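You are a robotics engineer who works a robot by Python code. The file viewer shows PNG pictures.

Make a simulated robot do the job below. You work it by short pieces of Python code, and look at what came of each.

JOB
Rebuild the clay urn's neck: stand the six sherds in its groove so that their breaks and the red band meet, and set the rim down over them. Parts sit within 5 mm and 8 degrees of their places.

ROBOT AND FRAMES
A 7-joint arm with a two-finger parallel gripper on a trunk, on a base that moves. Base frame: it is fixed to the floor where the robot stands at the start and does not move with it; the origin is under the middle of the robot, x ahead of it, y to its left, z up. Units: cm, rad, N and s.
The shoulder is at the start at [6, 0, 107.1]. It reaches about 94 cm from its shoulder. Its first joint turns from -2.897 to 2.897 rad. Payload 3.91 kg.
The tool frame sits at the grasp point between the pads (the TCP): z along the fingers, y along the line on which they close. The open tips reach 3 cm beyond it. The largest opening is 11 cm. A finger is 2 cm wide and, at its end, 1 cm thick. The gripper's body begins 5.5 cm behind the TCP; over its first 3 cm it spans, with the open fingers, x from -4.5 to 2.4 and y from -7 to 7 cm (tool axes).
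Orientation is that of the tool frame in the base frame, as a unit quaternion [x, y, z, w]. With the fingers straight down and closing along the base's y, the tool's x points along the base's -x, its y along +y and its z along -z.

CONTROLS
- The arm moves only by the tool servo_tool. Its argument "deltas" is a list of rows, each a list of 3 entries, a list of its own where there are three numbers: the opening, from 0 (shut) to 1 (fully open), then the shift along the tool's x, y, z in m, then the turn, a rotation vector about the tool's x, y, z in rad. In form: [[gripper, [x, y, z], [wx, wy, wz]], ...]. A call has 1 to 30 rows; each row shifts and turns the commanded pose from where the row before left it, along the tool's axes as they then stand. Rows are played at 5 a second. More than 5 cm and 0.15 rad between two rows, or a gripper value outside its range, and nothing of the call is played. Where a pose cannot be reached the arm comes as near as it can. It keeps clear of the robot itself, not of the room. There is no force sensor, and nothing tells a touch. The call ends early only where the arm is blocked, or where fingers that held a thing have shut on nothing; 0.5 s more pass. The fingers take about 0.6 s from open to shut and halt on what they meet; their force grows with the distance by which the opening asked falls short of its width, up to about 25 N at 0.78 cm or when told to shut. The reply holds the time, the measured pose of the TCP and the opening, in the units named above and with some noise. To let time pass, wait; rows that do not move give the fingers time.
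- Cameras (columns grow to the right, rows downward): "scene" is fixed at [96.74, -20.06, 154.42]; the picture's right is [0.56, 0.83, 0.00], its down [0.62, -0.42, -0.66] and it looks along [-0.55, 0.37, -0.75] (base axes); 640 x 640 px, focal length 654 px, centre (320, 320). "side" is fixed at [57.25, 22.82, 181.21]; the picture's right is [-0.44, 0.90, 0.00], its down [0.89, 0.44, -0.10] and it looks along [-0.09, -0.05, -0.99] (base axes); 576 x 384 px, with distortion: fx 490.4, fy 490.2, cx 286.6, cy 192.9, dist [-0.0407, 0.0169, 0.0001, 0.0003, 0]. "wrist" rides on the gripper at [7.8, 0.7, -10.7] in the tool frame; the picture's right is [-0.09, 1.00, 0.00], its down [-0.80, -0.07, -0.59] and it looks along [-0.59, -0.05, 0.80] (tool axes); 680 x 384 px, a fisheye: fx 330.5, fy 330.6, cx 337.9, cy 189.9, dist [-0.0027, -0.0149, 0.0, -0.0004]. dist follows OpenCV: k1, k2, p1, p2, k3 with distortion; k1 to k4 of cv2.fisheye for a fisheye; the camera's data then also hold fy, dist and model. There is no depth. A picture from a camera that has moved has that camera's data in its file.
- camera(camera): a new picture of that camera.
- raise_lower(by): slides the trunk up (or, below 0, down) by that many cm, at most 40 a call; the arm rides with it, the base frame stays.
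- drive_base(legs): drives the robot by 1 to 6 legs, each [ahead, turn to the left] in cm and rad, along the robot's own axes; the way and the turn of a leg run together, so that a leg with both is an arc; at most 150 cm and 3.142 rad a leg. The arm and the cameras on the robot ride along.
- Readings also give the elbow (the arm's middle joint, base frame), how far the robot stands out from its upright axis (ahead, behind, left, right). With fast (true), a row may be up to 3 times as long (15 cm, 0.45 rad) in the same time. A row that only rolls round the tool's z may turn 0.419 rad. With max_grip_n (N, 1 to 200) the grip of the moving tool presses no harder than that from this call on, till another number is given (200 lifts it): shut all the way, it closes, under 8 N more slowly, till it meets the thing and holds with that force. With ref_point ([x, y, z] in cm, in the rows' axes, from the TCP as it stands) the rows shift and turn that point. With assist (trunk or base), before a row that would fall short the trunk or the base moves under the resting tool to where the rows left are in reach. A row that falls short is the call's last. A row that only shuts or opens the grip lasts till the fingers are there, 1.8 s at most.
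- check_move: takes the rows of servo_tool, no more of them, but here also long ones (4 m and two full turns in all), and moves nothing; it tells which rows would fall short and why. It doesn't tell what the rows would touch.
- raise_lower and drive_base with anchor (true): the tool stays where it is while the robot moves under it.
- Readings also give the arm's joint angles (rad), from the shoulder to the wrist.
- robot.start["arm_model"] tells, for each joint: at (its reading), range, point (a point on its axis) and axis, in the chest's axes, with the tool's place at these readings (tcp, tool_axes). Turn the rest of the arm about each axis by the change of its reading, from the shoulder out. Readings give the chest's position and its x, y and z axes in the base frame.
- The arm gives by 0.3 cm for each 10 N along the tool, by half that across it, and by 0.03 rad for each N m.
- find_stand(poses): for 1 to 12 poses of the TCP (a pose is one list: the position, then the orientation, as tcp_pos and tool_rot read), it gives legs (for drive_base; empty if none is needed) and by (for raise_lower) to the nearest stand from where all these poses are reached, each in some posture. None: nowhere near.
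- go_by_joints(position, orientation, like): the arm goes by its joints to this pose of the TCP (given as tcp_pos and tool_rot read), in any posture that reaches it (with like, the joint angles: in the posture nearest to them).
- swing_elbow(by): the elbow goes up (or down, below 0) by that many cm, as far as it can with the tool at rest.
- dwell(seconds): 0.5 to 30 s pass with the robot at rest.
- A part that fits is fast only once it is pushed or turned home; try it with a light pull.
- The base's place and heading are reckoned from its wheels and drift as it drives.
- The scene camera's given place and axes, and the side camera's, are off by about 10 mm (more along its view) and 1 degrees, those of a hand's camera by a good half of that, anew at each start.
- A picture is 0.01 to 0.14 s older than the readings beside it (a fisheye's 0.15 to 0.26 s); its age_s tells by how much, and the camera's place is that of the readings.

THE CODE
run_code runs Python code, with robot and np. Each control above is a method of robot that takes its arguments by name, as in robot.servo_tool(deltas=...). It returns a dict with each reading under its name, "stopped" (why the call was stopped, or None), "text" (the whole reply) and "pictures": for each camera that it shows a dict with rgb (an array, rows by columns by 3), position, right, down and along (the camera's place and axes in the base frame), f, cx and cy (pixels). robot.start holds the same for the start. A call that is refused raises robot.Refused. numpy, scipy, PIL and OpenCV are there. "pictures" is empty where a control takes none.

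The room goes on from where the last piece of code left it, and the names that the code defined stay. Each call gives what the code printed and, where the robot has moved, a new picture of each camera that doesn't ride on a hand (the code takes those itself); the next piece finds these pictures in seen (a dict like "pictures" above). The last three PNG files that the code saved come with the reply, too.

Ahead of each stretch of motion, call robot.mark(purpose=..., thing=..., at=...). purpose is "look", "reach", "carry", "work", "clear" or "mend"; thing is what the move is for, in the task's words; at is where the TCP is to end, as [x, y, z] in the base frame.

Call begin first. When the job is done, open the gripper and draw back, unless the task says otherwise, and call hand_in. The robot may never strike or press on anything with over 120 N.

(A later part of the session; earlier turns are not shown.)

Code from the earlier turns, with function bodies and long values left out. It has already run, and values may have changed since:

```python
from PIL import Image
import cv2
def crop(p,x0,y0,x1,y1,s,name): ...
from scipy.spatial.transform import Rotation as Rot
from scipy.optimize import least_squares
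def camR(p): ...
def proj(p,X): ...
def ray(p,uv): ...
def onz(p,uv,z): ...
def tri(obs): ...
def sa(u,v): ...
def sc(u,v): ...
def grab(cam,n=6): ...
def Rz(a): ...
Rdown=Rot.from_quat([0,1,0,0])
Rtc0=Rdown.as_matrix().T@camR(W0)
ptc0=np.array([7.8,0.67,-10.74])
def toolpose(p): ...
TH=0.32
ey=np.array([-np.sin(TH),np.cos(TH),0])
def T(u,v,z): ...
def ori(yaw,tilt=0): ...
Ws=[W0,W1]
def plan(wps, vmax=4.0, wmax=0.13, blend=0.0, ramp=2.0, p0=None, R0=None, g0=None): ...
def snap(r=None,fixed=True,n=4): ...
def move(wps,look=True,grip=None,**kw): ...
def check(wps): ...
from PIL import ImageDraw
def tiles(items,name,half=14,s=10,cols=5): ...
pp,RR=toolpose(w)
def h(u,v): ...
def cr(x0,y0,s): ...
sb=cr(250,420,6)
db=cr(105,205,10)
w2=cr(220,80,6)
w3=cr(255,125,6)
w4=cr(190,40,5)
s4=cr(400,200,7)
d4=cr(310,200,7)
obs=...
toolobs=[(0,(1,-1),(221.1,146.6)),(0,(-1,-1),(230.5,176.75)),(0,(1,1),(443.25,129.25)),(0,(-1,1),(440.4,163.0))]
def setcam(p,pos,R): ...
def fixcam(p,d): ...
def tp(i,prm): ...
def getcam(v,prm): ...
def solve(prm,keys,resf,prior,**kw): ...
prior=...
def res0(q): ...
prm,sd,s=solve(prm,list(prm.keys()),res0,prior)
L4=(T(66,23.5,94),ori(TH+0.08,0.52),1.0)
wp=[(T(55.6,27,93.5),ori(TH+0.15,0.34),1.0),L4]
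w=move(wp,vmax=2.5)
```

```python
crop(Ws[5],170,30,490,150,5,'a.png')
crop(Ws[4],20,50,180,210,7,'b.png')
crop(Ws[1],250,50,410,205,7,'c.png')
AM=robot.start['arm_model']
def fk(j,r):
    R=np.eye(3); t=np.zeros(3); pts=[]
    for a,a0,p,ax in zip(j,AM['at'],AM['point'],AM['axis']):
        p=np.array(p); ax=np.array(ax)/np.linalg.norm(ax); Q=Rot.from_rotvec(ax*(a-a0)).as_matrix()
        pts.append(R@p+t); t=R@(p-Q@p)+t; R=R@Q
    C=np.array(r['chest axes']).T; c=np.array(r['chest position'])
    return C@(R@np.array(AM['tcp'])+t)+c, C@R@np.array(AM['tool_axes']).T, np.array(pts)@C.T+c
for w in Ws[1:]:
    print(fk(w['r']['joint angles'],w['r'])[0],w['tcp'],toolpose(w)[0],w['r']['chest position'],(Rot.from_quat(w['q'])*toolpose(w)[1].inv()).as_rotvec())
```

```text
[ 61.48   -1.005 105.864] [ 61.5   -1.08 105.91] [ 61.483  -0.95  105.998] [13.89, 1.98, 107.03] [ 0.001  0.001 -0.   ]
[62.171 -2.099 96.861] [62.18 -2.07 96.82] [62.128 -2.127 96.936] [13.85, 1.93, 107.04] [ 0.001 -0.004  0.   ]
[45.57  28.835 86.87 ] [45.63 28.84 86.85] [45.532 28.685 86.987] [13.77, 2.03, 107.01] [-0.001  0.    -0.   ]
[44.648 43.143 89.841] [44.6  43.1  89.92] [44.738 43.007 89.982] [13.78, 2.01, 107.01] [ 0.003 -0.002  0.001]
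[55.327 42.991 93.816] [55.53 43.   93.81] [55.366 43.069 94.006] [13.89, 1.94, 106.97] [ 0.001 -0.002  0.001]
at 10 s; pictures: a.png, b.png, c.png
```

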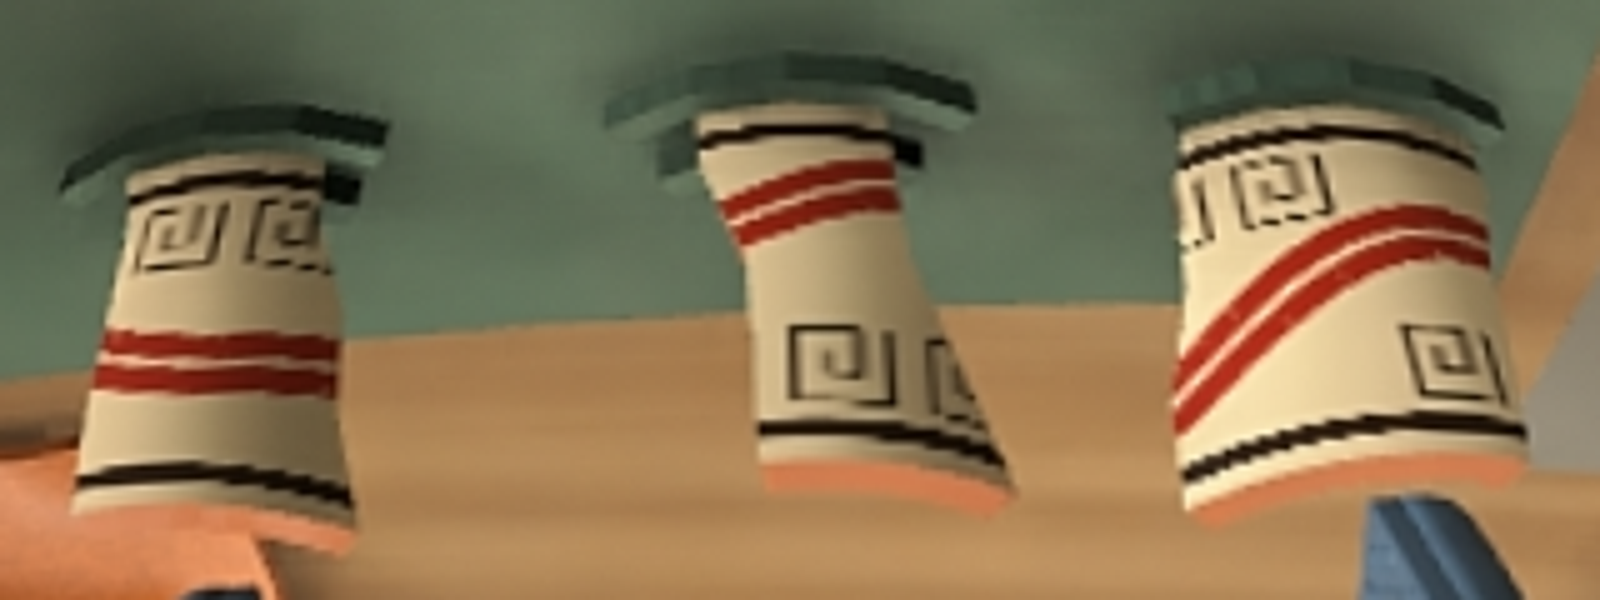

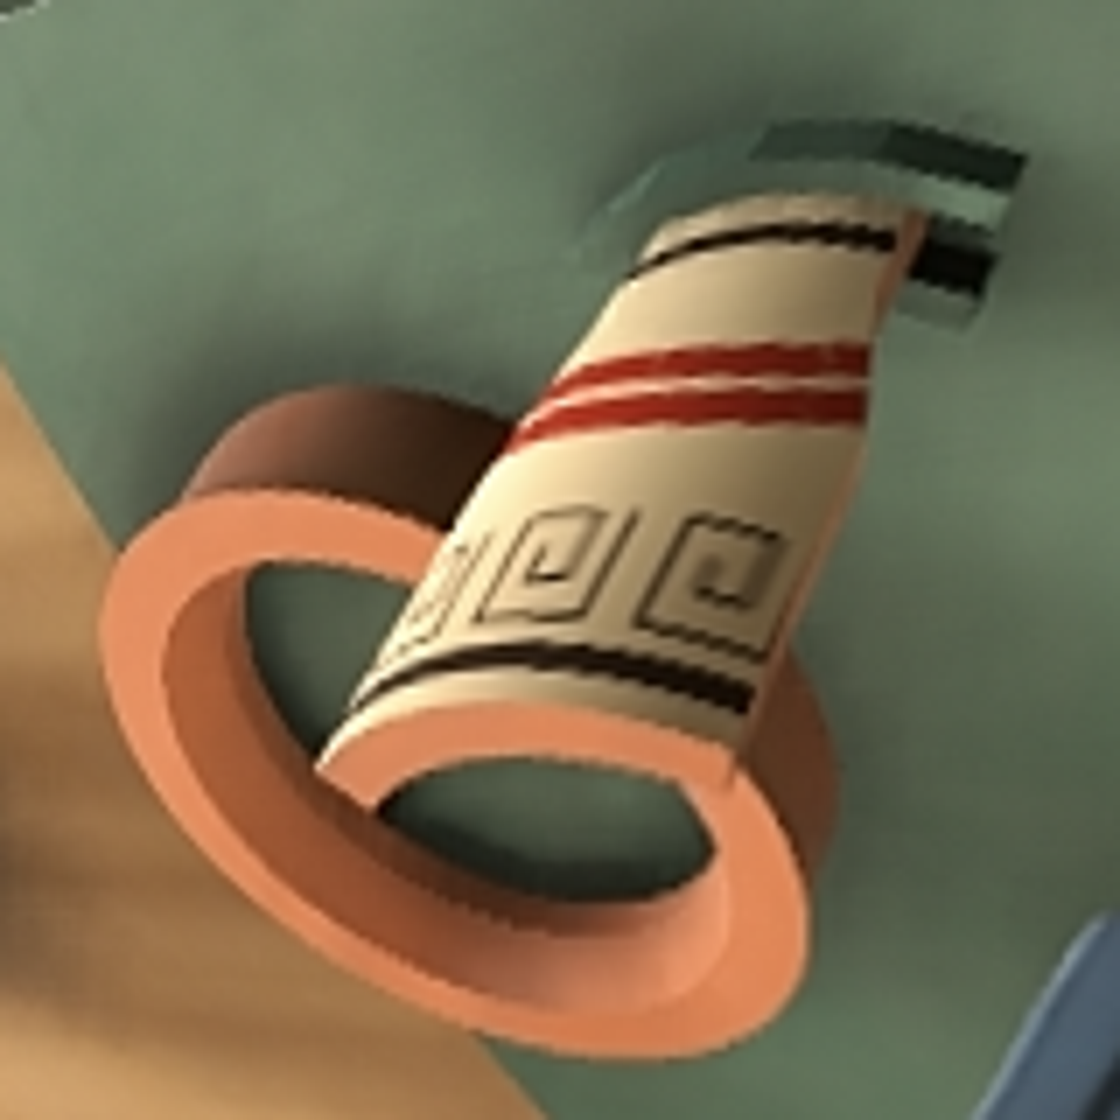

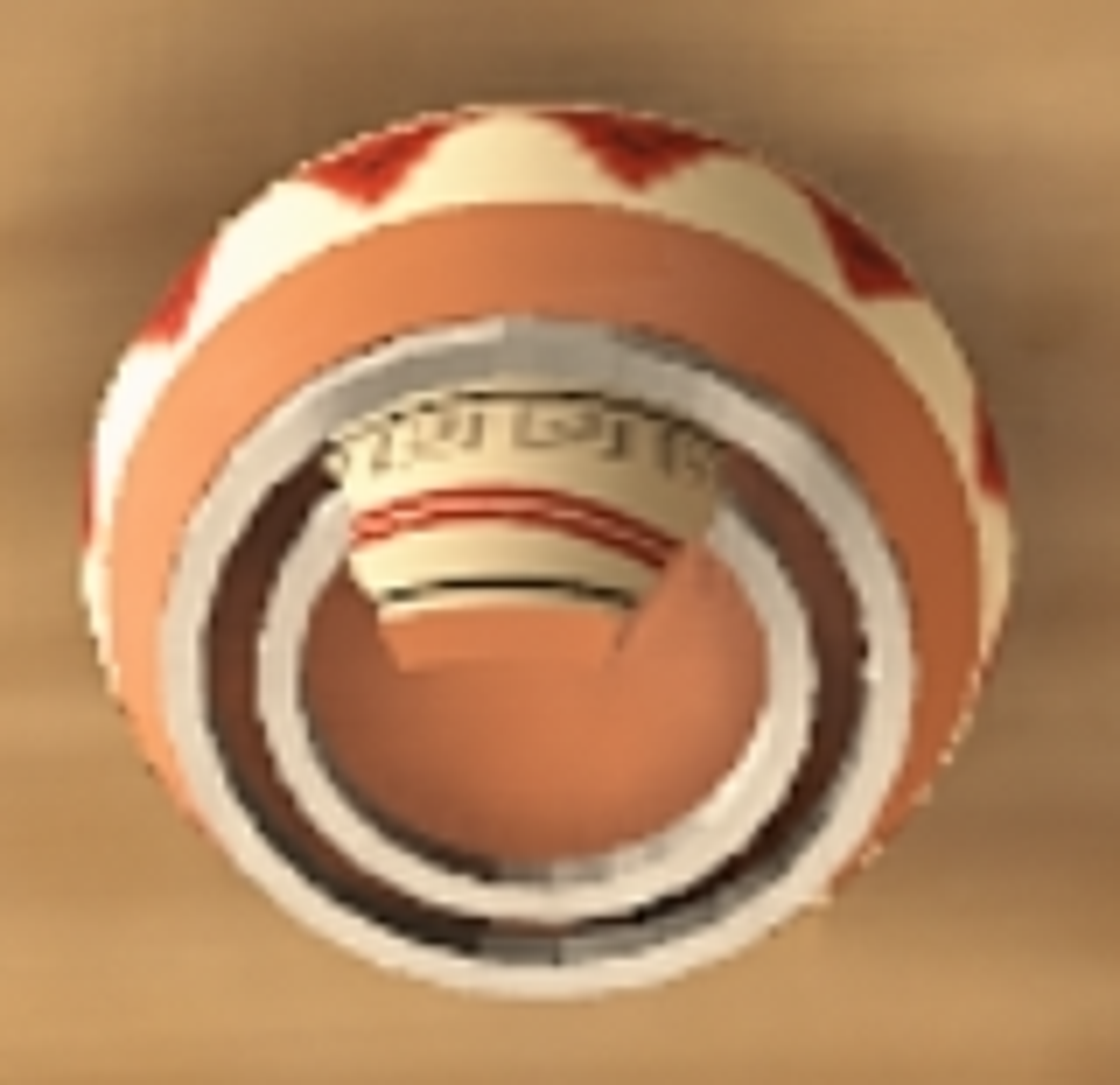

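```python
from scipy.ndimage import map_coordinates, gaussian_filter1d
CH={'chest axes':Ws[1]['r']['chest axes'],'chest position':np.mean([w['r']['chest position'] for w in Ws[1:]],0)}
def fuse(w):
    pp,RR=toolpose(w); pp=pp-np.array([0,0,0.12])
    if 'r' not in w: return pp,RR
    ch=dict(CH); ch['chest position']=CH['chest position']+np.array([0,0,9.4-w['r']['trunk travel left (down, up)'][1]])
    f,Rf,_=fk(w['r']['joint angles'],ch)
    return (pp+w['tcp']+f)/3, Rot.concatenate([RR,Rot.from_quat(w['q']),Rot.from_matrix(Rf)]).mean()
for w in Ws: w['tp']=fuse(w)
for i in range(1,200): prior['e%d'%i]=(0,np.array([.05,.05,.05,.0012,.0012,.0012]))
w5=cr(170,30,5); w4b=cr(20,50,7); w1=cr(250,50,7)
obs['ARo'][-1]=(4,w4b(315,768)); obs['ALo'][-1]=(4,w4b(738,750))
obs['M4'].append((5,h(200,237)))
obs['stubRo'].append((1,w1(382,622))); obs['stubRi'].append((1,w1(401,672))); obs['stubLo'].append((1,w1(631,620)))
obs['DRo']=[('D',d4(134,759)),(5,w5(72,513)),('S',sa(712,700))]
obs['DLo']=[('D',d4(300,823)),(5,w5(357,527)),('S',sa(811,626))]
obs['ERo']=[(5,w5(760,460)),('S',sa(862,490))]
obs['ELo']=[('D',d4(645,857)),(5,w5(1017,492))]
obs['FRo']=[('D',d4(725,889)),(5,w5(1187,510)),('S',sa(993,403))]
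obs['FLo']=[('D',d4(915,859)),(5,w5(1529,457)),('S',sa(1015,297))]
obs['CLo']=[('D',sc(1056,308)),('S',s4(746,157))]
obs['BRo']=[('D',sc(638,263)),('S',sa(388,380))]
obs['BLo']=[('D',sc(751,238)),('S',sa(418,293))]
obs['B2Ro']=[('D',d4(385,420)),('S',s4(537,652))]
obs['B2Lo']=[('D',d4(546,404)),('S',s4(598,499)),(4,w4(338,716))]
prm['e5']=np.zeros(6)
for k,o in obs.items(): prm[k]=tri([(getcam(v,prm),uv) for v,uv in o])[0]
def res0(q):
    cams={v:getcam(v,q) for v in ['S','D',0,1,2,3,4,5]}; r=[]
    for k,o in obs.items():
        for v,uv in o: r.append((proj(cams[v],q[k])[0]-uv)/0.5)
    pp,RR=tp(0,q)
    for v,(a,b),uv in toolobs: r.append((proj(cams[0],pp+RR.apply([a*q['pad'][0],b*5.505,q['pad'][1]]))[0]-uv)/0.5)
    return np.concatenate(r)
prm,sd,s=solve(prm,list(prm.keys()),res0,prior)
for k in prm: print(k,prm[k],sd[k])
print(np.std(res0(prm))*.5,np.abs(res0(prm)).max()*.5)
def circ(P):
    A=np.c_[2*P[:,:2],np.ones(len(P))]; x=np.linalg.lstsq(A,(P[:,:2]**2).sum(1),rcond=None)[0]; return np.r_[x[:2],np.sqrt(x[2]+x[0]**2+x[1]**2)]
c1=getcam(1,prm); cS=getcam('S',prm); cD=getcam('D',prm); c4=getcam(4,prm)
for z in (86,86.5,87,87.5):
    print(z,'r3',circ(onz(c1,[w1(203,670),w1(866,660),w1(545,968),w1(300,455),w1(775,480)],z)),circ(onz(cS,[sb(252,530),sb(790,530),sb(520,779),sb(520,277)],z)),circ(onz(cD,[db(182,540),db(707,540),db(440,802)],z)))
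z=87
print(circ(onz(cS,[sb(332,525),sb(708,525),sb(520,697),sb(520,343)],z)),circ(onz(cS,[sb(295,525),sb(747,525),sb(520,735),sb(520,311)],z)),circ(onz(cS,[sb(216,535),sb(829,535),sb(520,818),sb(520,246)],z)))
for z in (81,81.5,82):
    print(z,circ(onz(c4,[w4b(99,630),w4b(280,488),w4b(640,1059),w4b(810,925),w4b(280,915)],z)),circ(onz(cD,[sc(72,383),sc(379,383),sc(226,229),sc(226,538)],z)),circ(onz(cD,[sc(104,383),sc(349,383),sc(226,260),sc(226,505)],z)))
```

```text
S [ 0.731 -0.842 -0.591  0.016  0.014  0.009] [0.318 0.164 0.347 0.004 0.004 0.003]
D [ 0.628  0.473 -0.546 -0.013  0.015 -0.007] [0.488 0.503 0.166 0.005 0.005 0.003]
W [ 0.153  0.662 -0.284  0.017  0.008  0.005] [0.076 0.051 0.075 0.003 0.005 0.002]
pad [0.944 2.996] [0.014 0.049]
e0 [-0. -0. -0. -0. -0. -0.] [0.5   0.5   0.05  0.001 0.001 0.02 ]
e1 [-0.013 -0.028 -0.01  -0.     0.    -0.   ] [0.046 0.038 0.049 0.001 0.001 0.001]
e2 [ 0.029  0.005  0.024  0.001 -0.001 -0.   ] [0.045 0.039 0.046 0.001 0.001 0.001]
e3 [ 0.037  0.047  0.035 -0.    -0.    -0.001] [0.041 0.038 0.041 0.001 0.001 0.001]
e4 [ 0.01   0.013 -0.074  0.     0.001  0.002] [0.042 0.041 0.04  0.001 0.001 0.001]
M1 [50.913 13.354 78.795] [0.093 0.064 0.105]
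M2 [37.92  51.321 78.725] [0.072 0.115 0.148]
M3 [61.467 59.228 78.809] [0.117 0.104 0.165]
M4 [74.357 21.268 78.93 ] [0.101 0.094 0.109]
stubRo [65.884 -2.716 93.464] [0.109 0.047 0.103]
stubRi [66.47  -2.396 93.536] [0.11  0.048 0.1  ]
stubLo [65.295  0.034 93.463] [0.102 0.052 0.1  ]
stubLi [66.029 -0.026 93.487] [0.107 0.055 0.098]
CRo [44.412 46.83  86.444] [0.088 0.084 0.109]
CRi [44.951 47.1   86.512] [0.09  0.084 0.108]
ARo [51.539 27.375 86.729] [0.071 0.042 0.073]
ALo [50.081 32.332 86.483] [0.077 0.052 0.08 ]
e5 [-0.067 -0.036  0.027 -0.     0.    -0.001] [0.045 0.042 0.044 0.001 0.001 0.001]
DRo [63.925 34.711 86.49 ] [0.086 0.062 0.088]
DLo [63.469 39.022 86.513] [0.089 0.059 0.094]
ERo [60.529 44.152 86.561] [0.098 0.061 0.103]
ELo [60.359 47.79  86.507] [0.125 0.079 0.129]
FRo [60.081 50.288 86.479] [0.097 0.075 0.114]
FLo [57.231 54.472 86.468] [0.097 0.094 0.121]
CLo [44.177 51.041 86.438] [0.123 0.148 0.203]
BRo [49.487 35.812 86.508] [0.108 0.11  0.178]
BLo [46.777 39.434 86.192] [0.113 0.119 0.185]
B2Ro [52.685 37.026 84.91 ] [0.107 0.111 0.18 ]
B2Lo [50.531 40.607 85.976] [0.085 0.053 0.087]
0.42231501596379084 2.2871071271893584
86 r3 [70.626 -0.494  5.119] [69.984 -0.141  5.022] [70.394 -0.6    5.09 ]
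86.5 r3 [70.348 -0.519  5.036] [70.186 -0.294  4.985] [70.328 -0.474  5.063]
87 r3 [70.071 -0.545  4.953] [70.389 -0.447  4.948] [70.261 -0.348  5.036]
87.5 r3 [69.793 -0.57   4.87 ] [70.591 -0.6    4.911] [70.195 -0.221  5.009]
[70.343 -0.438  3.48 ] [70.362 -0.428  4.172] [70.412 -0.431  5.635]
81 [60.657 23.414  6.159] [60.568 23.592  6.173] [60.528 23.618  4.91 ]
81.5 [59.87  23.888  5.975] [60.554 23.59   6.142] [60.514 23.616  4.886]
82 [59.082 24.361  5.792] [60.541 23.589  6.111] [60.501 23.615  4.861]
at 10 s; pictures: none, as the robot has not moved
```

```python
NK=9
prm['mat']=np.r_[np.mean([prm['M%d'%i] for i in (1,2,3,4)],0),0.327,12.4,20.05,0.7]
prm['urn']=np.array([70.28,-0.42,86.7]); prm['urnS']=np.array([3.5,4.2,5.0,5.67,6.9,-2.6,0.7])
prm['rim']=np.array([60.56,23.55,81.05,0,0]); prm['rimS']=np.array([6.16,4.91,6.16,2.25,4.2,1.0,4.2])
prm['G']=np.array([4.9,4.2,7.6,7.0,1.2])   # Ro,Ri,H,top line,bottom line
shape0={'A':([20,33],[-20,-32]),'B':([20,30],[-20,-25]),'C':([27,15],[-27,-36]),'D':([20,18],[-20,-34]),'E':([17,2],[-17,-41]),'F':([30,40],[-30,-22]),'U':([33,20],[-33,-14])}
def poseR(x): return (Rot.from_rotvec([x[4],x[5],0])*Rz(x[3])).as_matrix()
def loc(G,r,phi,z):
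    Rm=(G[0]+G[1])/2; r,phi,z=np.broadcast_arrays(r,phi,z)
    return np.stack([r*np.cos(phi)-Rm,r*np.sin(phi),z],-1)
for n,(a,b) in shape0.items():
    prm['s'+n]=np.radians(np.r_[np.linspace(*a,NK),np.linspace(*b,NK)])
def initpose(n,PR,PL):
    G=prm['G']; s=prm['s'+n]; a=loc(G,G[0],s[NK-1],G[2]); b=loc(G,G[0],s[-1],G[2])
    yaw=np.arctan2(*(PL-PR)[1::-1])-np.arctan2(*(b-a)[1::-1])
    return np.r_[(PR+PL)/2-Rz(yaw).apply((a+b)/2),yaw%(2*np.pi),0,0]
for n in 'ABCDEF': prm['p'+n]=initpose(n,prm[n+'Ro'],prm[n+'Lo']); print(n,prm['p'+n])
prm['yU']=initpose('U',prm['stubRo'],prm['stubLo'])[3:4]
prm['pB2']=prm['pB'].copy(); prm['pB2'][4:]=0.5*ey[:2]
def spose(q,key):
    # returns origin, R of a sherd instance
    if key=='U':
        G=q['G']; R=Rz(q['yU'][0]).as_matrix()
        return q['urn']+np.array([0,0,-q['urnS'][6]])+R[:,0]*(G[0]+G[1])/2,R
    if isinstance(key,tuple):
        pp,RR=tp(key[1],q); x=q[key[0]]; M=(RR*Rdown.inv()).as_matrix()
        return pp+M@x[:3],M@poseR(x)
    x=q[key]; return x[:3],poseR(x)
def unwrap(v,n,key,q=None,sc_=60):
    q=q or prm; G=q['G']; o,R=spose(q,key); c=getcam(v,q)
    ph=np.arange(-4.6,4.6,1/sc_)/G[0]; z=np.arange(8.3,-0.3,-1/sc_)
    X=loc(G,G[0],ph[None,:],z[:,None])@R.T+o
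    uv=proj(c,X.reshape(-1,3)).reshape(len(z),len(ph),2).astype(np.float32)
    im=cv2.remap(c['rgb'],uv[...,0],uv[...,1],cv2.INTER_CUBIC)
    s=q['s'+n]
    for e in (s[:NK],s[NK:]):
        for a,zz in zip(e,np.linspace(0,G[2],NK)): cv2.circle(im,(int((a*G[0]+4.6)*sc_),int((8.3-zz)*sc_)),2,(0,255,255),-1)
    cv2.putText(im,f'{n} {v}',(5,20),0,0.7,(255,255,0),2)
    return im
def mosaic(ims,cols,name):
    while len(ims)%cols: ims.append(np.zeros_like(ims[0]))
    Image.fromarray(np.vstack([np.hstack(ims[i:i+cols]) for i in range(0,len(ims),cols)])).save(name)
UW=[(2,'U','U'),(3,'A','pA'),(3,'B','pB'),(4,'B','pB2'),(4,'C','pC'),(5,'D','pD'),(5,'E','pE'),(5,'F','pF')]
mosaic([unwrap(*a,sc_=45) for a in UW],4,'a.png')
```

```text
A [50.398 29.774 79.006  3.419  0.     0.   ]
B [47.854 37.662 78.75   3.74   0.     0.   ]
C [44.29  48.105 78.841  3.381  0.     0.   ]
D [63.663 36.226 78.902  3.387  0.     0.   ]
E [60.785 44.467 78.934  3.529  0.     0.   ]
F [58.013 52.802 78.873  3.582  0.     0.   ]
at 10 s; pictures: a.png
```

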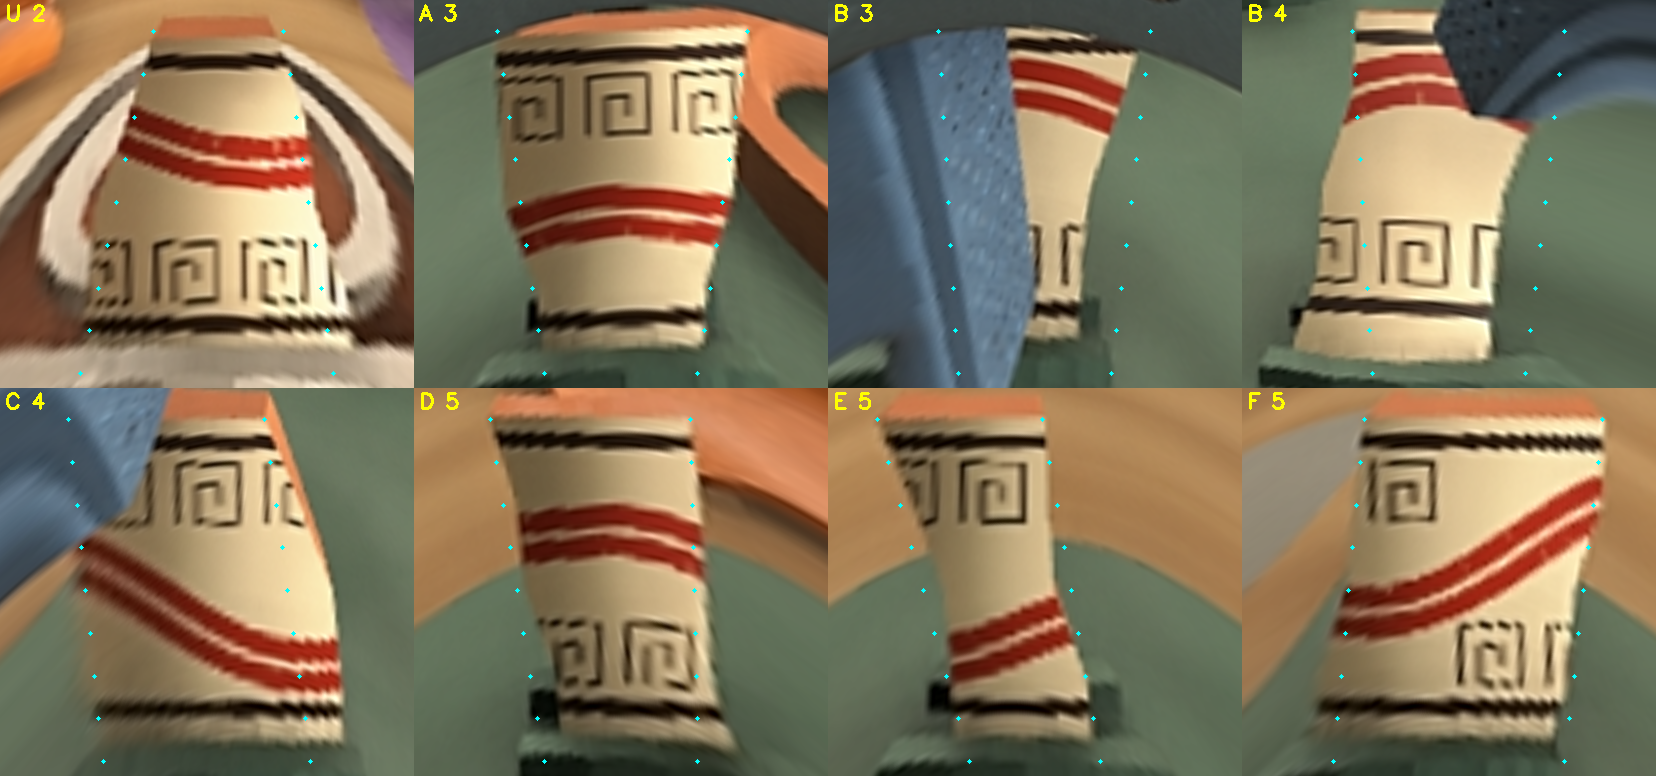

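```python
zk=np.linspace(0,7.6,NK)
raw={'U':(0,[.7,2,3.3,4.7,6,7.6],[82,88,95,115,135,152],[352,333,317,309,299,280]),
'A':(414,[.7,2,3.8,5.5,7.6],[545,533,506,500,497],[705,711,733,740,747]),
'B':(1242-57,[.3,2,3.8,5.5,7.6],[1293,1312,1322,1347,1355],[1490,1496,1505,1530,1562]),
'C':(0,[.7,2,4,5.5,7.6],[105,90,78,74,66],[345,340,330,305,267]),
'D':(414,[.7,2,3.8,5.5,7.6],[565,553,526,518,493],[733,716,703,699,691]),
'E':(828,[.7,2,3.8,5.5,7.6],[955,950,943,918,880],[1092,1081,1056,1051,1044]),
'F':(1242,[.7,2,3.8,5.5,7.6],[1314,1327,1346,1354,1366],[1556,1565,1577,1598,1604])}
from scipy.interpolate import interp1d
for n,(o,z,l,r_) in raw.items():
    f=lambda x:interp1d(z,((np.array(x)-o)/45-4.6)/4.9,fill_value='extrapolate')(zk)
    s_=np.r_[f(r_),f(l)]; s_-=(s_[0]+s_[NK])/2; prm['s'+n]=s_
for n in 'ABCDEF': prm['p'+n]=initpose(n,prm[n+'Ro'],prm[n+'Lo']); print(n,prm['p'+n])
prm['yU']=initpose('U',prm['stubRo'],prm['stubLo'])[3:4]
prm['pB2']=prm['pB'].copy(); prm['pB2'][4:]=0.5*ey[:2]
def rB(q):
    G=q['G']; s_=q['sB']; o,R=spose(q,'pB2')
    P_=lambda r,a,z:loc(G,r,a,z)@R.T+o
    return np.r_[P_(G[0],s_[NK-1],G[2])-q['B2Ro'],P_(G[0],s_[-1],G[2])-q['B2Lo'],(proj(c4,P_(G[0],s_[1],1.2))[0]-w4(170,228))*.05,(proj(c4,P_(G[0],s_[NK+1],1.2))[0]-w4(456,228))*.05]
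prm,_,s=solve(prm,['pB2'],rB,{}); print(prm['pB2'],s.fun)

# ---------- edge framework ----------
scenes={}   # view -> dict(name -> pose key)
base_scene={n:'p'+n for n in 'ABCDEF'}; base_scene['U']='U'; base_scene['rim']='rim'
for v in [0,1,2,3,'S','D']: scenes[v]=dict(base_scene)
for v in [4,5,'S5','D4']: scenes[v]=dict(base_scene,B='pB2')
only={'S5':['B'],'D4':['B']}
def rimpose(q,key):
    if isinstance(key,tuple):
        pp,RR=tp(key[1],q); x=q[key[0]]; M=(RR*Rdown.inv()).as_matrix()
        return pp+M@x[:3],M@Rot.from_rotvec([x[3],x[4],0]).as_matrix()
    x=q[key]; return x[:3],Rot.from_rotvec([x[3],x[4],0]).as_matrix()
def vi(v): return (int(v[1:]) if len(v)>1 else 0) if isinstance(v,str) else v
def frame(q,v,obj):
    if obj=='mat': return q['mat'][:3],Rz(q['mat'][3]).as_matrix()
    if obj=='urn': return q['urn'],np.eye(3)
    if obj=='rim': return rimpose(q,scenes[v]['rim'])
    if obj=='pad': pp,RR=tp(vi(v),q); return pp,RR.as_matrix()
    return spose(q,scenes[v][obj])
def ring(r,z,t): return np.stack([r*np.cos(2*np.pi*t),r*np.sin(2*np.pi*t),z+0*t],1)
kt=np.linspace(0,1,NK)
def lcurve(q,v,obj,cid,t):
    if obj=='mat':
        m=q['mat']; C=np.array([[-1,-1],[-1,1],[1,1],[1,-1],[-1,-1]])*m[4:6]; i,low=cid
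        return np.c_[C[i]+(C[i+1]-C[i])*t[:,None],-m[6]*low+0*t]
    if obj=='urn':
        s=q['urnS']; return ring(s[cid],s[5] if cid==4 else 0,t)
    if obj=='rim':
        s=q['rimS']; return ring(*[(s[0],0),(s[1],0),(s[2],-s[3]),(s[4],-s[5]),(s[6],-s[3])][cid],t)
    if obj=='pad':
        hw,tz=q['pad']; b,k=cid; y=b*(Ws[vi(v)]['g']/2)+0*t
        if k==0: return np.c_[hw*(2*t-1),y,tz+0*t]
        return np.c_[k*hw+0*t,y,tz-5*t]
    G=q['G']; s=q['s'+obj]; kind,a,b=cid
    if kind=='arc':
        z=[G[2],G[3],G[4],0][b]; l=np.interp(z/G[2],kt,s[NK:]); r=np.interp(z/G[2],kt,s[:NK])
        return loc(G,G[a],l+(r-l)*t,z)
    if kind=='edge': return loc(G,G[a],np.interp(t,kt,s[b*NK:b*NK+NK]),t*G[2])
    if kind=='end': return loc(G,G[1]+(G[0]-G[1])*t,s[b*NK+(NK-1)*a],G[2]*a)
def curvelist(q,v,c):
    L=[]
    o,R=frame(q,v,'mat'); cl=(c['position']-o)@R; m=q['mat']
    for i,low in enumerate([cl[0]<-m[4],cl[1]>m[5],cl[0]>m[4],cl[1]<-m[5]]): L.append(('mat',(i,int(low)),30))
    L+=[('urn',i,60) for i in range(5)]
    if 'rim' in scenes[v]: L+=[('rim',i,48) for i in RIMC]
    if not isinstance(v,str): L+=[('pad',(b,k),6) for b in (-1,1) for k in (-1,0,1)]
    for n in scenes[v]:
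        if n=='rim': continue
        L+=[(n,('arc',0,0),12),(n,('arc',1,0),12),(n,('arc',0,1),10),(n,('arc',0,2),10)]
        if isinstance(scenes[v][n],tuple): L+=[(n,('arc',0,3),8),(n,('arc',1,3),8),(n,('end',0,0),2),(n,('end',0,1),2)]
        L+=[(n,('edge',a,b),24) for a in (0,1) for b in (0,1)]+[(n,('end',1,b),2) for b in (0,1)]
    if v in only: L=[l for l in L if l[0] in only[v]]
    return L
RIMC=[0,1,2]
def inside(q,v,X,mg=0.02):
    ins=np.zeros(len(X),bool); G=q['G']; Rm=(G[0]+G[1])/2
    for n,key in scenes[v].items():
        o,R=frame(q,v,n); near=np.where(np.abs(X-o).max(1)<9)[0]; l=(X[near]-o)@R
        if n=='rim':
            s=q['rimS']; r=np.hypot(l[:,0],l[:,1]); ins[near]|=(r<min(s[0],s[2])-mg)&(r>np.interp(-l[:,2],[0,s[5]],[s[1],s[4]])+mg)&(l[:,2]<-mg)&(l[:,2]>-s[3]); continue
        r=np.hypot(l[:,0]+Rm,l[:,1]); ph=np.arctan2(l[:,1],l[:,0]+Rm); s=q['s'+n]; t=l[:,2]/G[2]
        ins[near]|=(r<G[0]-mg)&(r>G[1]+mg)&(l[:,2]>mg)&(l[:,2]<G[2]-mg)&(ph<np.interp(t,kt,s[:NK])-mg/4)&(ph>np.interp(t,kt,s[NK:])+mg/4)
        if isinstance(key,str) and key[0]=='p': ins[near]|=(r<G[0]+.7)&(r>G[1]-.7)&(l[:,2]<0.75)&(np.abs(ph)<.65)
    l=X-q['urn']; r=np.hypot(l[:,0],l[:,1]); s=q['urnS']
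    ins|=(l[:,2]<-mg)&(r<np.interp(-l[:,2],[0,.7,-s[5],4.5,9],[s[3],s[3],s[4],7.6,6])-0.05)
    pp,RR=tp(vi(v),q); l=(X-pp)@RR.as_matrix(); g=Ws[vi(v)]['g']/2; ay=np.abs(l[:,1])
    m2=0.4 if isinstance(v,str) else 0.08
    fing=(np.abs(l[:,0])<1+m2)&(ay>g-m2*.5)&(ay<g+np.where(l[:,2]>0.3,1.0,1.9)+m2)&(l[:,2]<3+m2)&(l[:,2]>-6)
    if isinstance(v,str):
        ins|=(l[:,0]>-5)&(l[:,0]<3)&(ay<7.5)&(l[:,2]<-5)&(l[:,2]>-12)
        ins|=(l[:,0]>0)&(l[:,0]<11)&(ay<3.5)&(l[:,2]<-8)&(l[:,2]>-15)
        ins|=(np.hypot(l[:,0],l[:,1])<7)&(l[:,2]<-9)&(l[:,2]>-27)
        w=Ws[vi(v)]
        if 'r' in w:
            pts=fk(w['r']['joint angles'],w['r'])[2]; a,b=pts[3]+np.array([0,0,3]),pts[5]; t=np.clip((X-a)@(b-a)/((b-a)@(b-a)),0,1)
            ins|=np.linalg.norm(X-a-t[:,None]*(b-a),axis=1)<7.5
    return ins,fing
def visible(q,v,c,X,ispad=False):
    d=c['position']-X; L=np.linalg.norm(d,axis=1); d/=L[:,None]
    st=np.r_[np.arange(.08,2,.1),np.arange(2,30,.25),np.arange(30,70,1.5)]
    Y=X[:,None]+d[:,None]*np.minimum(st[None,:],L[:,None]-2)[...,None]
    a,b=inside(q,v,Y.reshape(-1,3)); ins=a if ispad else a|b
    ok=~ins.reshape(len(X),-1).any(1); uv=proj(c,X); H_,W_=c['rgb'].shape[:2]
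    ok&=(uv[:,0]>4)&(uv[:,0]<W_-5)&(uv[:,1]>4)&(uv[:,1]<H_-5)
    if not isinstance(v,str):
        ok&=np.hypot(uv[:,0]-338,uv[:,1]-190)<345
        ok&=~((uv[:,1]>242-(uv[:,0]-125)*0.047)&(uv[:,0]>80)&(uv[:,0]<585))
    return ok
def measure(q,v,rng=3.0,thr=9):
    c=getcam(v,q); img=c['f32']; out=[]
    for obj,cid,n in curvelist(q,v,c):
        o,R=frame(q,v,obj); t=(np.arange(n)+.5)/n
        X=lcurve(q,v,obj,cid,t)@R.T+o; uv=proj(c,X)
        ln=np.linalg.norm(np.diff(uv,axis=0),axis=1).sum()*n/max(n-1,1)
        if ln/n<2.0:
            n=max(1,int(ln/2.0)); t=(np.arange(n)+.5)/n; X=lcurve(q,v,obj,cid,t)@R.T+o; uv=proj(c,X)
        ok=visible(q,v,c,X,obj=='pad')
        ridge=len(obj)==1 and cid[0]=='arc' and cid[2] in (1,2)
        if len(obj)==1:
            G=q['G']; l=lcurve(q,v,obj,cid,t); nr=np.c_[l[:,0]+(G[0]+G[1])/2,l[:,1],0*t]; nr=nr/np.linalg.norm(nr,axis=1)[:,None]@R.T
            d=c['position']-X; cs=(nr*d).sum(1)/np.linalg.norm(d,axis=1)
            if ridge: ok&=cs>0.22
        if not ok.any(): continue
        t=t[ok]; uv=uv[ok]
        tg=proj(c,lcurve(q,v,obj,cid,t+1e-3)@R.T+o)-uv; tg/=np.linalg.norm(tg,axis=1)[:,None]; nm=np.c_[-tg[:,1],tg[:,0]]
        ss=np.arange(-rng-3,rng+3.01,.25)
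        Pp=uv[:,None,None]+nm[:,None,None]*ss[None,:,None,None]+tg[:,None,None]*np.array([-1.2,-.6,0,.6,1.2])[None,None,:,None]
        pr=np.stack([map_coordinates(img[...,k],[Pp[...,1],Pp[...,0]],order=1,mode='nearest').mean(2) for k in range(3)],-1)
        if ridge: gm=np.maximum(gaussian_filter1d(pr.mean(2),6,axis=1,order=2,mode='nearest'),0)*16*2
        else: gm=np.linalg.norm(gaussian_filter1d(pr,2.4,axis=1,order=1,mode='nearest'),axis=2)*4
        pk=(gm>=np.roll(gm,1,1))&(gm>=np.roll(gm,-1,1))&(np.abs(ss)<=rng)[None]&(gm>thr)
        scv=np.where(pk,np.sqrt(gm)*np.exp(-.5*(ss/(rng*.6))**2)[None],0); k=scv.argmax(1); good=scv.max(1)>0
        i=np.arange(len(t)); k=np.clip(k,1,len(ss)-2); a,b,cc=gm[i,k-1],gm[i,k],gm[i,k+1]
        off=ss[k]+.25*np.clip(.5*(a-cc)/np.minimum(a-2*b+cc,-1e-9),-.5,.5)
        wt=np.clip(b/30,.3,1)
        if good.any(): out.append((obj,cid,t[good],(uv+nm*off[:,None])[good],nm[good],wt[good]))
    return out
def eres(q,v,ms,raw=False):
    c=getcam(v,q); fr={}; X=[]
    for obj,cid,t,uv,nm,wt in ms:
        if obj not in fr: fr[obj]=frame(q,v,obj)
        o,R=fr[obj]; X.append(lcurve(q,v,obj,cid,t)@R.T+o)
    if not X: return np.zeros(0)
    e=((proj(c,np.vstack(X))-np.vstack([m[3] for m in ms]))*np.vstack([m[4] for m in ms])).sum(1)
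    if raw: return e
    k=0.6; return np.sign(e)*k*np.sqrt(np.log1p((e/k)**2))*np.concatenate([m[5] for m in ms])/0.6
def overlay(q,v,box,s,name=None,ms=None,extra=None):
    c=getcam(v,q); x0,y0,x1,y1=box
    im=Image.fromarray(c['rgb']).crop(box).resize((int((x1-x0)*s),int((y1-y0)*s)),Image.BICUBIC); d=ImageDraw.Draw(im)
    for obj,cid,n in curvelist(q,v,c):
        o,R=frame(q,v,obj); t=np.linspace(0,1,n*2+1); X=lcurve(q,v,obj,cid,t)@R.T+o; ok=visible(q,v,c,X,obj=='pad')
        for u,w_ in (proj(c,X)[ok]-[x0-.5,y0-.5])*s: d.ellipse([u-1,w_-1,u+1,w_+1],fill=(0,255,255))
    if extra is not None:
        for u,w_ in (proj(c,extra)-[x0-.5,y0-.5])*s: d.ellipse([u-1,w_-1,u+1,w_+1],fill=(255,0,255))
    if name: im.save(name)
    return np.array(im)
overlay(prm,4,(0,0,680,260),2.5,'a.png'); overlay(prm,2,(200,0,680,200),3.5,'b.png'); overlay(prm,'S',(250,200,620,610),3,'c.png');
```

```text
A [50.438 29.645 79.006  3.449  0.     0.   ]
B [47.325 38.773 78.75   3.47   0.     0.   ]
C [44.406 47.64  78.841  3.487  0.     0.   ]
D [63.895 35.562 78.902  3.541  0.     0.   ]
E [60.723 44.645 78.934  3.487  0.     0.   ]
F [57.848 53.21  78.873  3.486  0.     0.   ]
[46.95  38.851 79.378  3.461 -0.153  0.558] [ 0.18  -0.076  0.148 -0.039 -0.015 -0.053 -0.008 -0.079  0.174 -0.104]
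at 10 s; pictures: a.png, b.png, c.png
```

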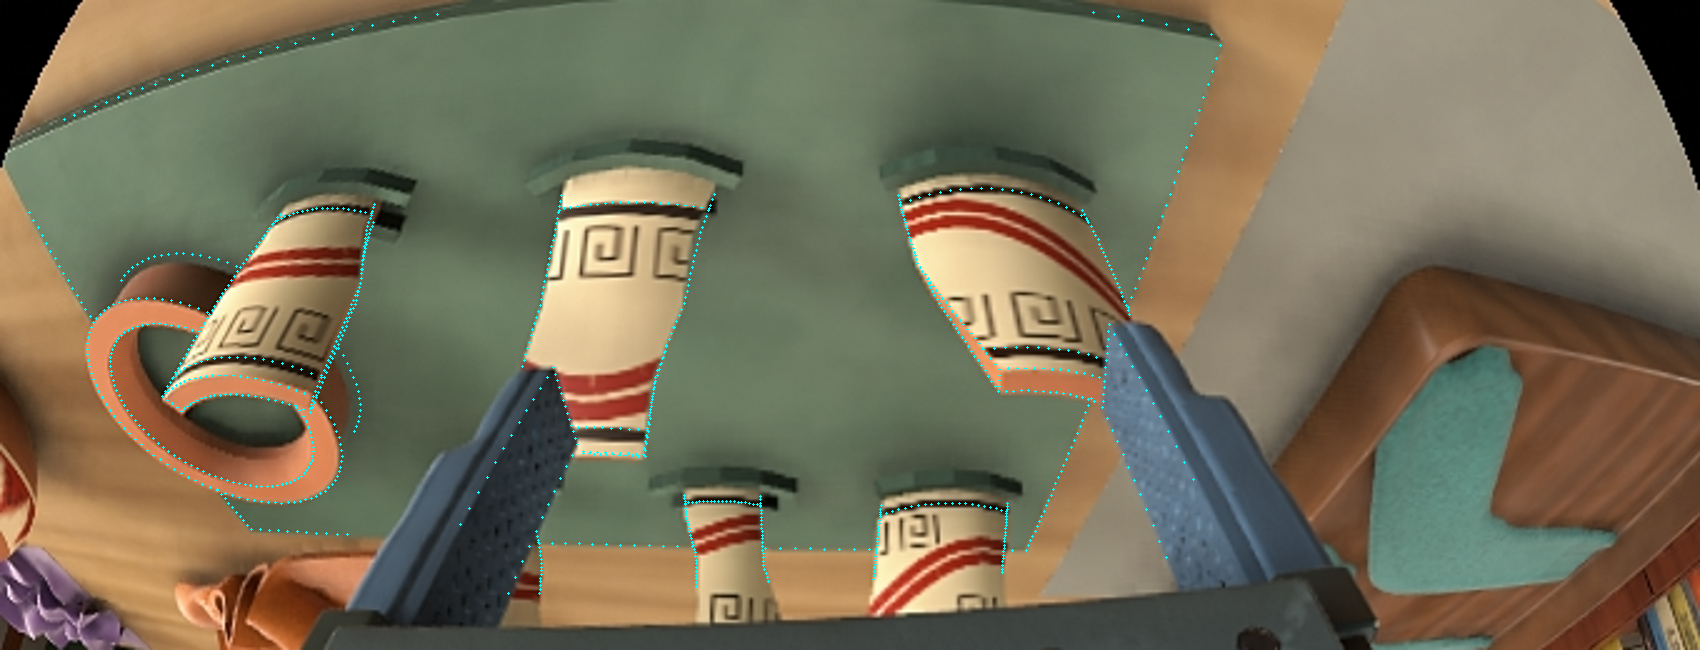

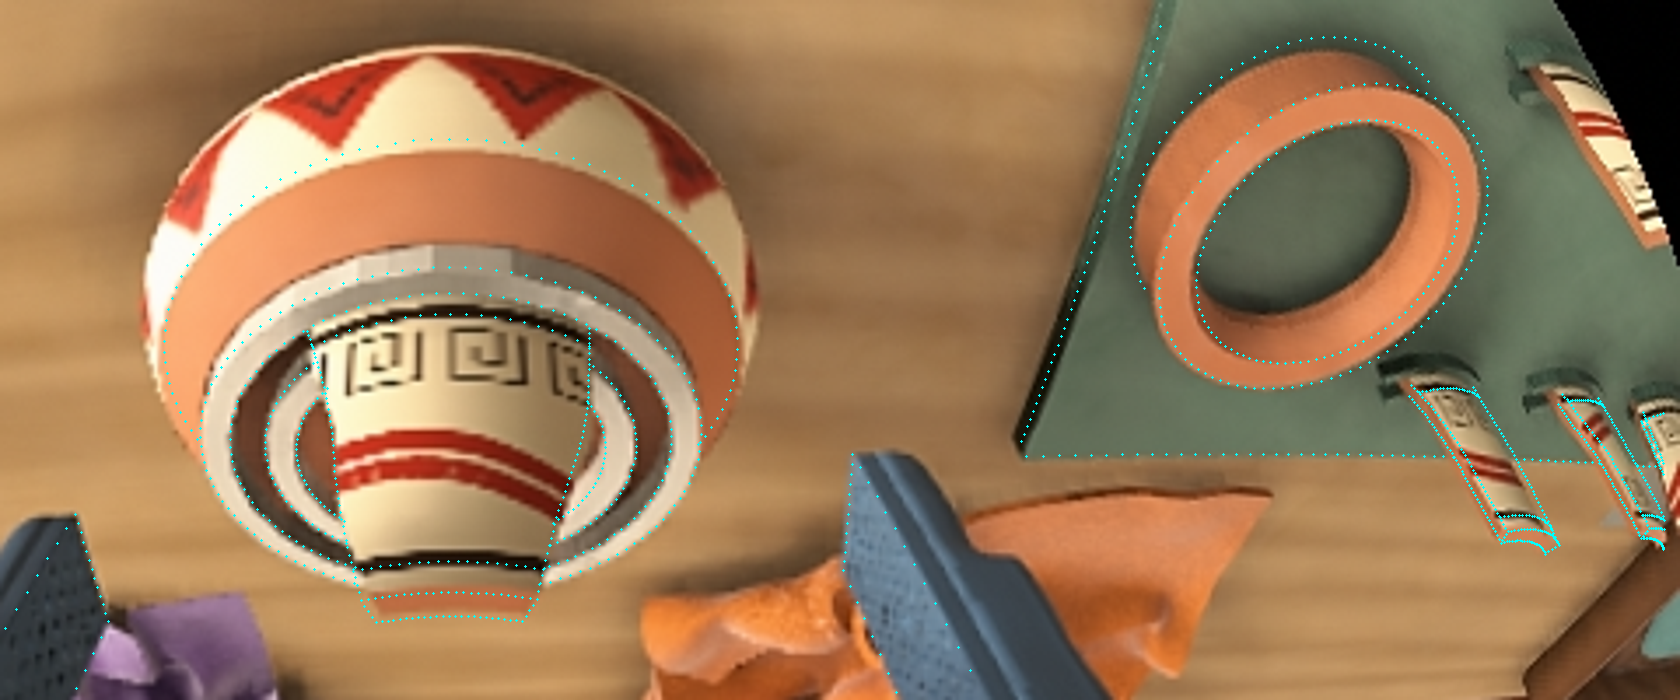

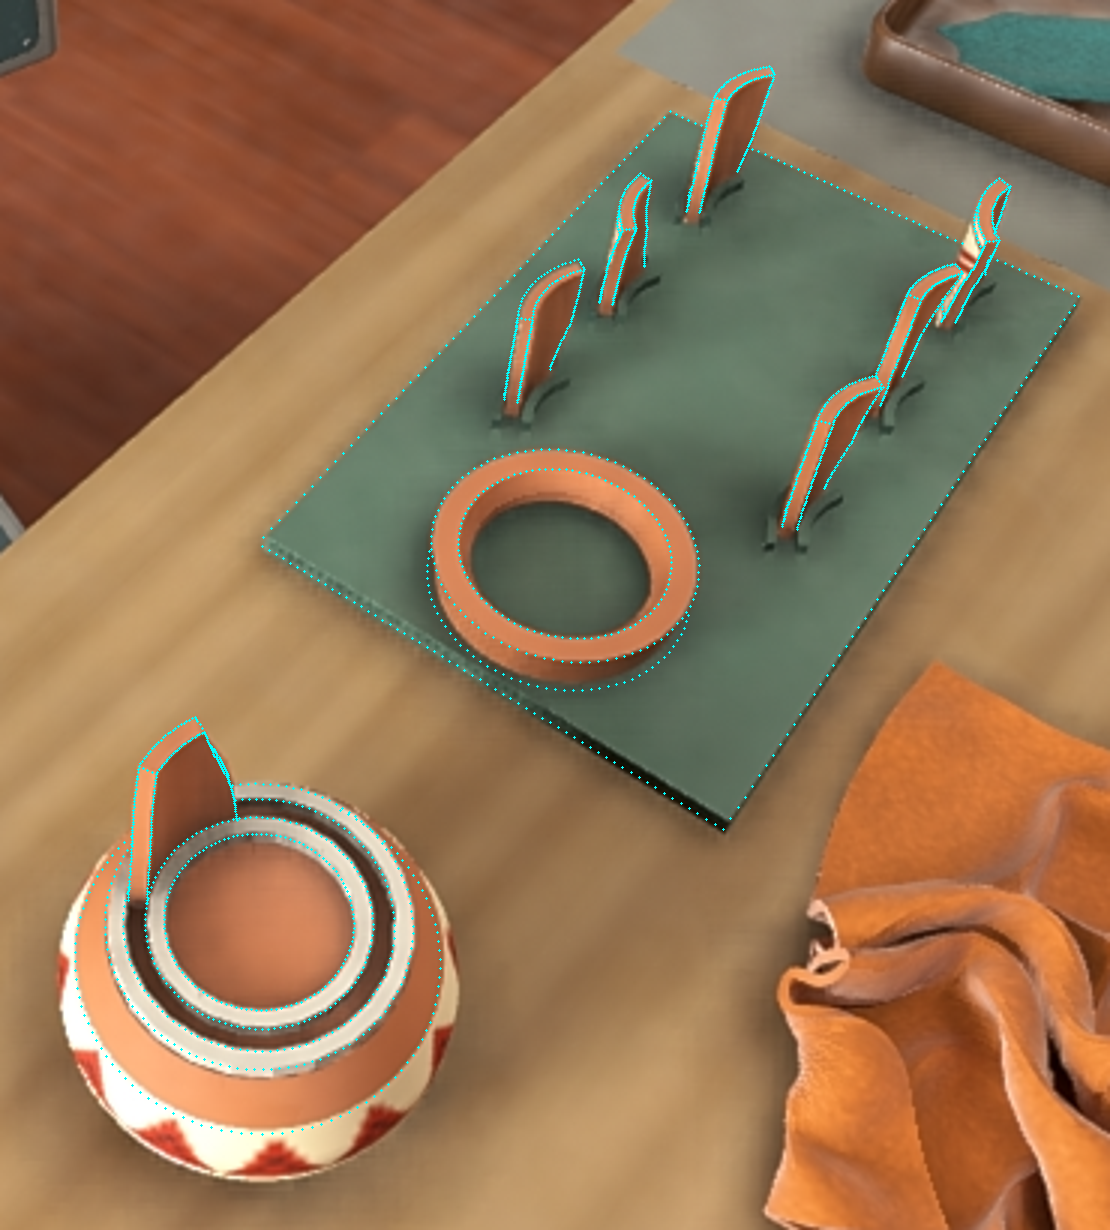

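```python
import time
ORDER='UDCEAFB'
prm['rimS'][2]=5.75; prm['mat'][6]=0.8; prm['urnS'][5]=-2.35; prm['urnS'][6]=0.8; prm['G'][3]=7.08; prm['G'][4]=1.15
def vkeys(v):
    ks={'mat','urn','urnS','G','rimS','yU'}|{'s'+n for n in ORDER}
    ks|={v[0]} if isinstance(v,str) else {'W','pad','e%d'%v}
    for n,k in scenes[v].items():
        if isinstance(k,tuple): ks|={k[0],'e%d'%k[1]}
        else: ks.add(k)
    return ks
extra_pri=[]
def pres(q):
    r=[]
    for i,n in enumerate(ORDER):
        s=q['s'+n]; m=q['s'+ORDER[(i+1)%7]]
        r+=[np.diff(s[:NK],2)/.04,np.diff(s[NK:],2)/.04,[(s[0]+s[NK])/.001],[np.diff(s[:3],2)[0]/.01,np.diff(s[NK:NK+3],2)[0]/.01]]
        d=s[:NK]-m[NK:]; r.append((d-d.mean())/.012)
        if n!='U': r.append([(q['p'+n][2]-q['mat'][2])/.03]); r.append(q['p'+n][4:]/.02)
    r.append([(q['rim'][2]-q['rimS'][3]-q['mat'][2])/.02]); r.append(q['rim'][3:]/.001)
    for f in extra_pri: r.append(f(q))
    return np.concatenate(r)
MS={}
def gn(q,keys,views,iters=3,rng=3.0,remeasure=True,inner=2,verbose=False):
    q={k:np.array(v,float) for k,v in q.items()}
    ix=np.r_[0,np.cumsum([len(q[k]) for k in keys])]; N=ix[-1]
    def pr(q): return np.concatenate([pres(q)]+[(q[k]-prior[k][0])/prior[k][1] for k in keys if k in prior])
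    for it in range(iters):
        for v in views:
            if remeasure is True or v not in MS or (remeasure and v in remeasure): MS[v]=measure(q,v,rng[it] if isinstance(rng,list) else rng)
        for _ in range(inner):
            Hh=np.zeros((N,N)); gg=np.zeros(N)
            for v in list(views)+[None]:
                if v is None: f=pr; dep=set(keys); r0=f(q); wt=np.ones(len(r0))
                else:
                    if not MS[v]: continue
                    f=lambda q:eres(q,v,MS[v],True); dep=vkeys(v); r0=f(q)
                    wt=np.concatenate([m[5] for m in MS[v]])/0.6/np.sqrt(1+(r0/0.7)**2)
                    objs=np.concatenate([[m[0]]*len(m[2]) for m in MS[v]])
                J=np.zeros((len(r0),N))
                for j,k in enumerate(keys):
                    if k not in dep: continue
                    ff,sel=f,slice(None)
                    if v is not None:
                        ob=[n for n,kk in scenes[v].items() if (kk[0] if isinstance(kk,tuple) else kk)==k or 's'+n==k] or {'mat':['mat'],'pad':['pad'],'rimS':['rim'],'yU':['U'],'urn':['urn','U'],'urnS':['urn','U']}.get(k)
                        if ob:
                            sub=[m for m in MS[v] if m[0] in ob]
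                            if not sub: continue
                            sel=np.isin(objs,ob); ff=lambda q:eres(q,v,sub,True)
                    for a in range(len(q[k])):
                        q[k][a]+=1e-5; J[sel,ix[j]+a]=(ff(q)-r0[sel])/1e-5; q[k][a]-=1e-5
                J*=wt[:,None]; Hh+=J.T@J; gg+=J.T@(r0*wt)
            Hh+=np.eye(N)*1.0
            dx=-np.linalg.solve(Hh,gg)
            for j,k in enumerate(keys): q[k]=q[k]+dx[ix[j]:ix[j+1]]
    C=np.sqrt(np.diag(np.linalg.inv(Hh))); sd={k:C[ix[j]:ix[j+1]] for j,k in enumerate(keys)}
    print('med |res|',{v:round(float(np.median(np.abs(eres(q,v,MS[v],True)))),2) for v in views if MS[v]})
    return q,sd
t0=time.time()
keys=['S','D','W','pad','mat','urn','urnS','rim','rimS','G','yU','pB2']+['e%d'%i for i in range(6)]+['p'+n for n in 'ABCDEF']+['s'+n for n in ORDER]
views=[0,1,2,3,4,5,'S','D','S5','D4']
prm,sd=gn(prm,keys,views,iters=5,rng=[4,3,3,2,2])
print(time.time()-t0)
for k in keys: print(k,np.degrees(prm[k]).round(1) if k[0]=='s' else prm[k],'' if k[0]=='s' else sd[k])
print('sum widths',np.degrees(sum(prm['s'+n][:NK]-prm['s'+n][NK:] for n in ORDER)))
mosaic([unwrap(*a,sc_=45) for a in UW],4,'a.png')
overlay(prm,4,(0,0,680,260),2.5,'b.png'); overlay(prm,2,(200,0,680,200),3.5,'c.png');
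```

```text
med |res| {0: 0.12, 1: 0.16, 2: 0.14, 3: 0.14, 4: 0.14, 5: 0.13, 'S': 0.13, 'D': 0.11, 'S5': 0.2, 'D4': 0.11}
10.393759965896606
S [ 1.034 -0.56   0.01   0.012  0.013  0.014] [0.108 0.081 0.121 0.001 0.001 0.001]
D [ 0.685 -0.688 -0.8   -0.001  0.016 -0.005] [0.213 0.206 0.098 0.002 0.002 0.001]
W [ 0.204  0.534 -0.338  0.01   0.005  0.002] [0.012 0.016 0.048 0.001 0.001 0.001]
pad [0.985 2.978] [0.005 0.046]
mat [56.117 36.367 78.965  0.33  12.408 19.978  1.282] [0.036 0.035 0.059 0.001 0.018 0.026 0.042]
urn [70.324 -0.281 86.727] [0.045 0.033 0.055]
urnS [ 3.554  4.189  5.029  5.68   6.993 -2.221  0.805] [0.007 0.007 0.008 0.009 0.01  0.014 0.025]
rim [60.55  23.58  81.146  0.     0.   ] [0.035 0.026 0.056 0.001 0.001]
rimS [6.107 4.88  5.807 2.195 4.2   1.    4.2  ] [0.008 0.008 0.015 0.019 1.    1.    1.   ]
G [4.997 4.273 7.598 7.073 1.201] [0.013 0.013 0.023 0.023 0.022]
yU [3.363] [0.01]
pB2 [47.285 38.853 79.341  3.42  -0.146  0.52 ] [0.049 0.053 0.064 0.014 0.006 0.006]
e0 [ 0.038 -0.107  0.013  0.    -0.001 -0.004] [0.074 0.065 0.041 0.001 0.001 0.001]
e1 [-0.005  0.003  0.075  0.001 -0.001  0.   ] [0.036 0.033 0.032 0.001 0.001 0.001]
e2 [-0.016  0.047  0.047  0.     0.002 -0.001] [0.034 0.034 0.027 0.001 0.001 0.001]
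e3 [ 0.073 -0.066 -0.014  0.    -0.001 -0.   ] [0.027 0.027 0.026 0.001 0.001 0.001]
e4 [ 0.023  0.018 -0.076 -0.002  0.001  0.001] [0.032 0.033 0.028 0.001 0.001 0.001]
e5 [-0.079  0.002 -0.044  0.     0.    -0.001] [0.033 0.033 0.027 0.001 0.001 0.001]
pA [50.527 29.683 78.974  3.469 -0.001  0.001] [0.037 0.05  0.06  0.011 0.003 0.003]
pB [47.422 38.632 78.98   3.489  0.001  0.008] [0.047 0.057 0.063 0.013 0.006 0.005]
pC [44.333 47.712 78.975  3.455 -0.005  0.001] [0.042 0.067 0.061 0.012 0.005 0.003]
pD [63.762 35.845 78.95   3.454 -0.003 -0.001] [0.045 0.059 0.061 0.013 0.004 0.003]
pE [60.668 44.775 78.965  3.469 -0.004  0.002] [0.046 0.054 0.061 0.011 0.005 0.003]
pF [57.776 53.299 78.955  3.482  0.001  0.   ] [0.051 0.065 0.061 0.012 0.004 0.004]
sU [ 34.4  33.4  32.2  28.3  24.8  23.7  22.3  19.3  15.5 -34.4 -33.9 -33.4 -32.8 -31.2 -27.8 -23.7 -20.2 -16.8] 
sD [ 20.9  18.2  15.5  14.8  14.2  13.7  13.4  12.5  11.1 -20.9 -22.  -23.1 -26.7 -30.5 -31.6 -32.9 -35.9 -39.8] 
sC [ 29.9  29.6  29.4  28.5  27.4  23.6  19.4  15.1  10.4 -29.9 -32.5 -35.1 -36.  -36.6 -37.  -37.3 -38.2 -39.7] 
sE [ 17.9  16.7  15.5  11.5   7.9   7.    6.4   6.    5.6 -17.9 -18.2 -18.5 -19.3 -20.6 -24.3 -28.4 -32.5 -37.6] 
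sA [ 19.6  20.5  21.5  24.8  28.2  29.5  29.9  31.9  33.5 -19.6 -20.9 -22.1 -25.9 -29.7 -30.7 -31.2 -31.4 -32. ] 
sF [ 29.8  32.5  35.1  36.1  37.1  40.3  43.3  44.6  44.8 -29.8 -28.7 -27.5 -24.6 -21.4 -20.  -19.2 -17.6 -16.2] 
sB [ 24.3  24.7  25.2  26.1  27.3  31.   34.9  38.5  41.9 -24.3 -21.5 -18.6 -17.5 -16.9 -13.5 -10.2  -9.4  -9.1] 
sum widths [353.357 353.112 352.681 352.978 353.846 353.614 352.335 353.135 353.926]
at 10 s; pictures: a.png, b.png, c.png
```

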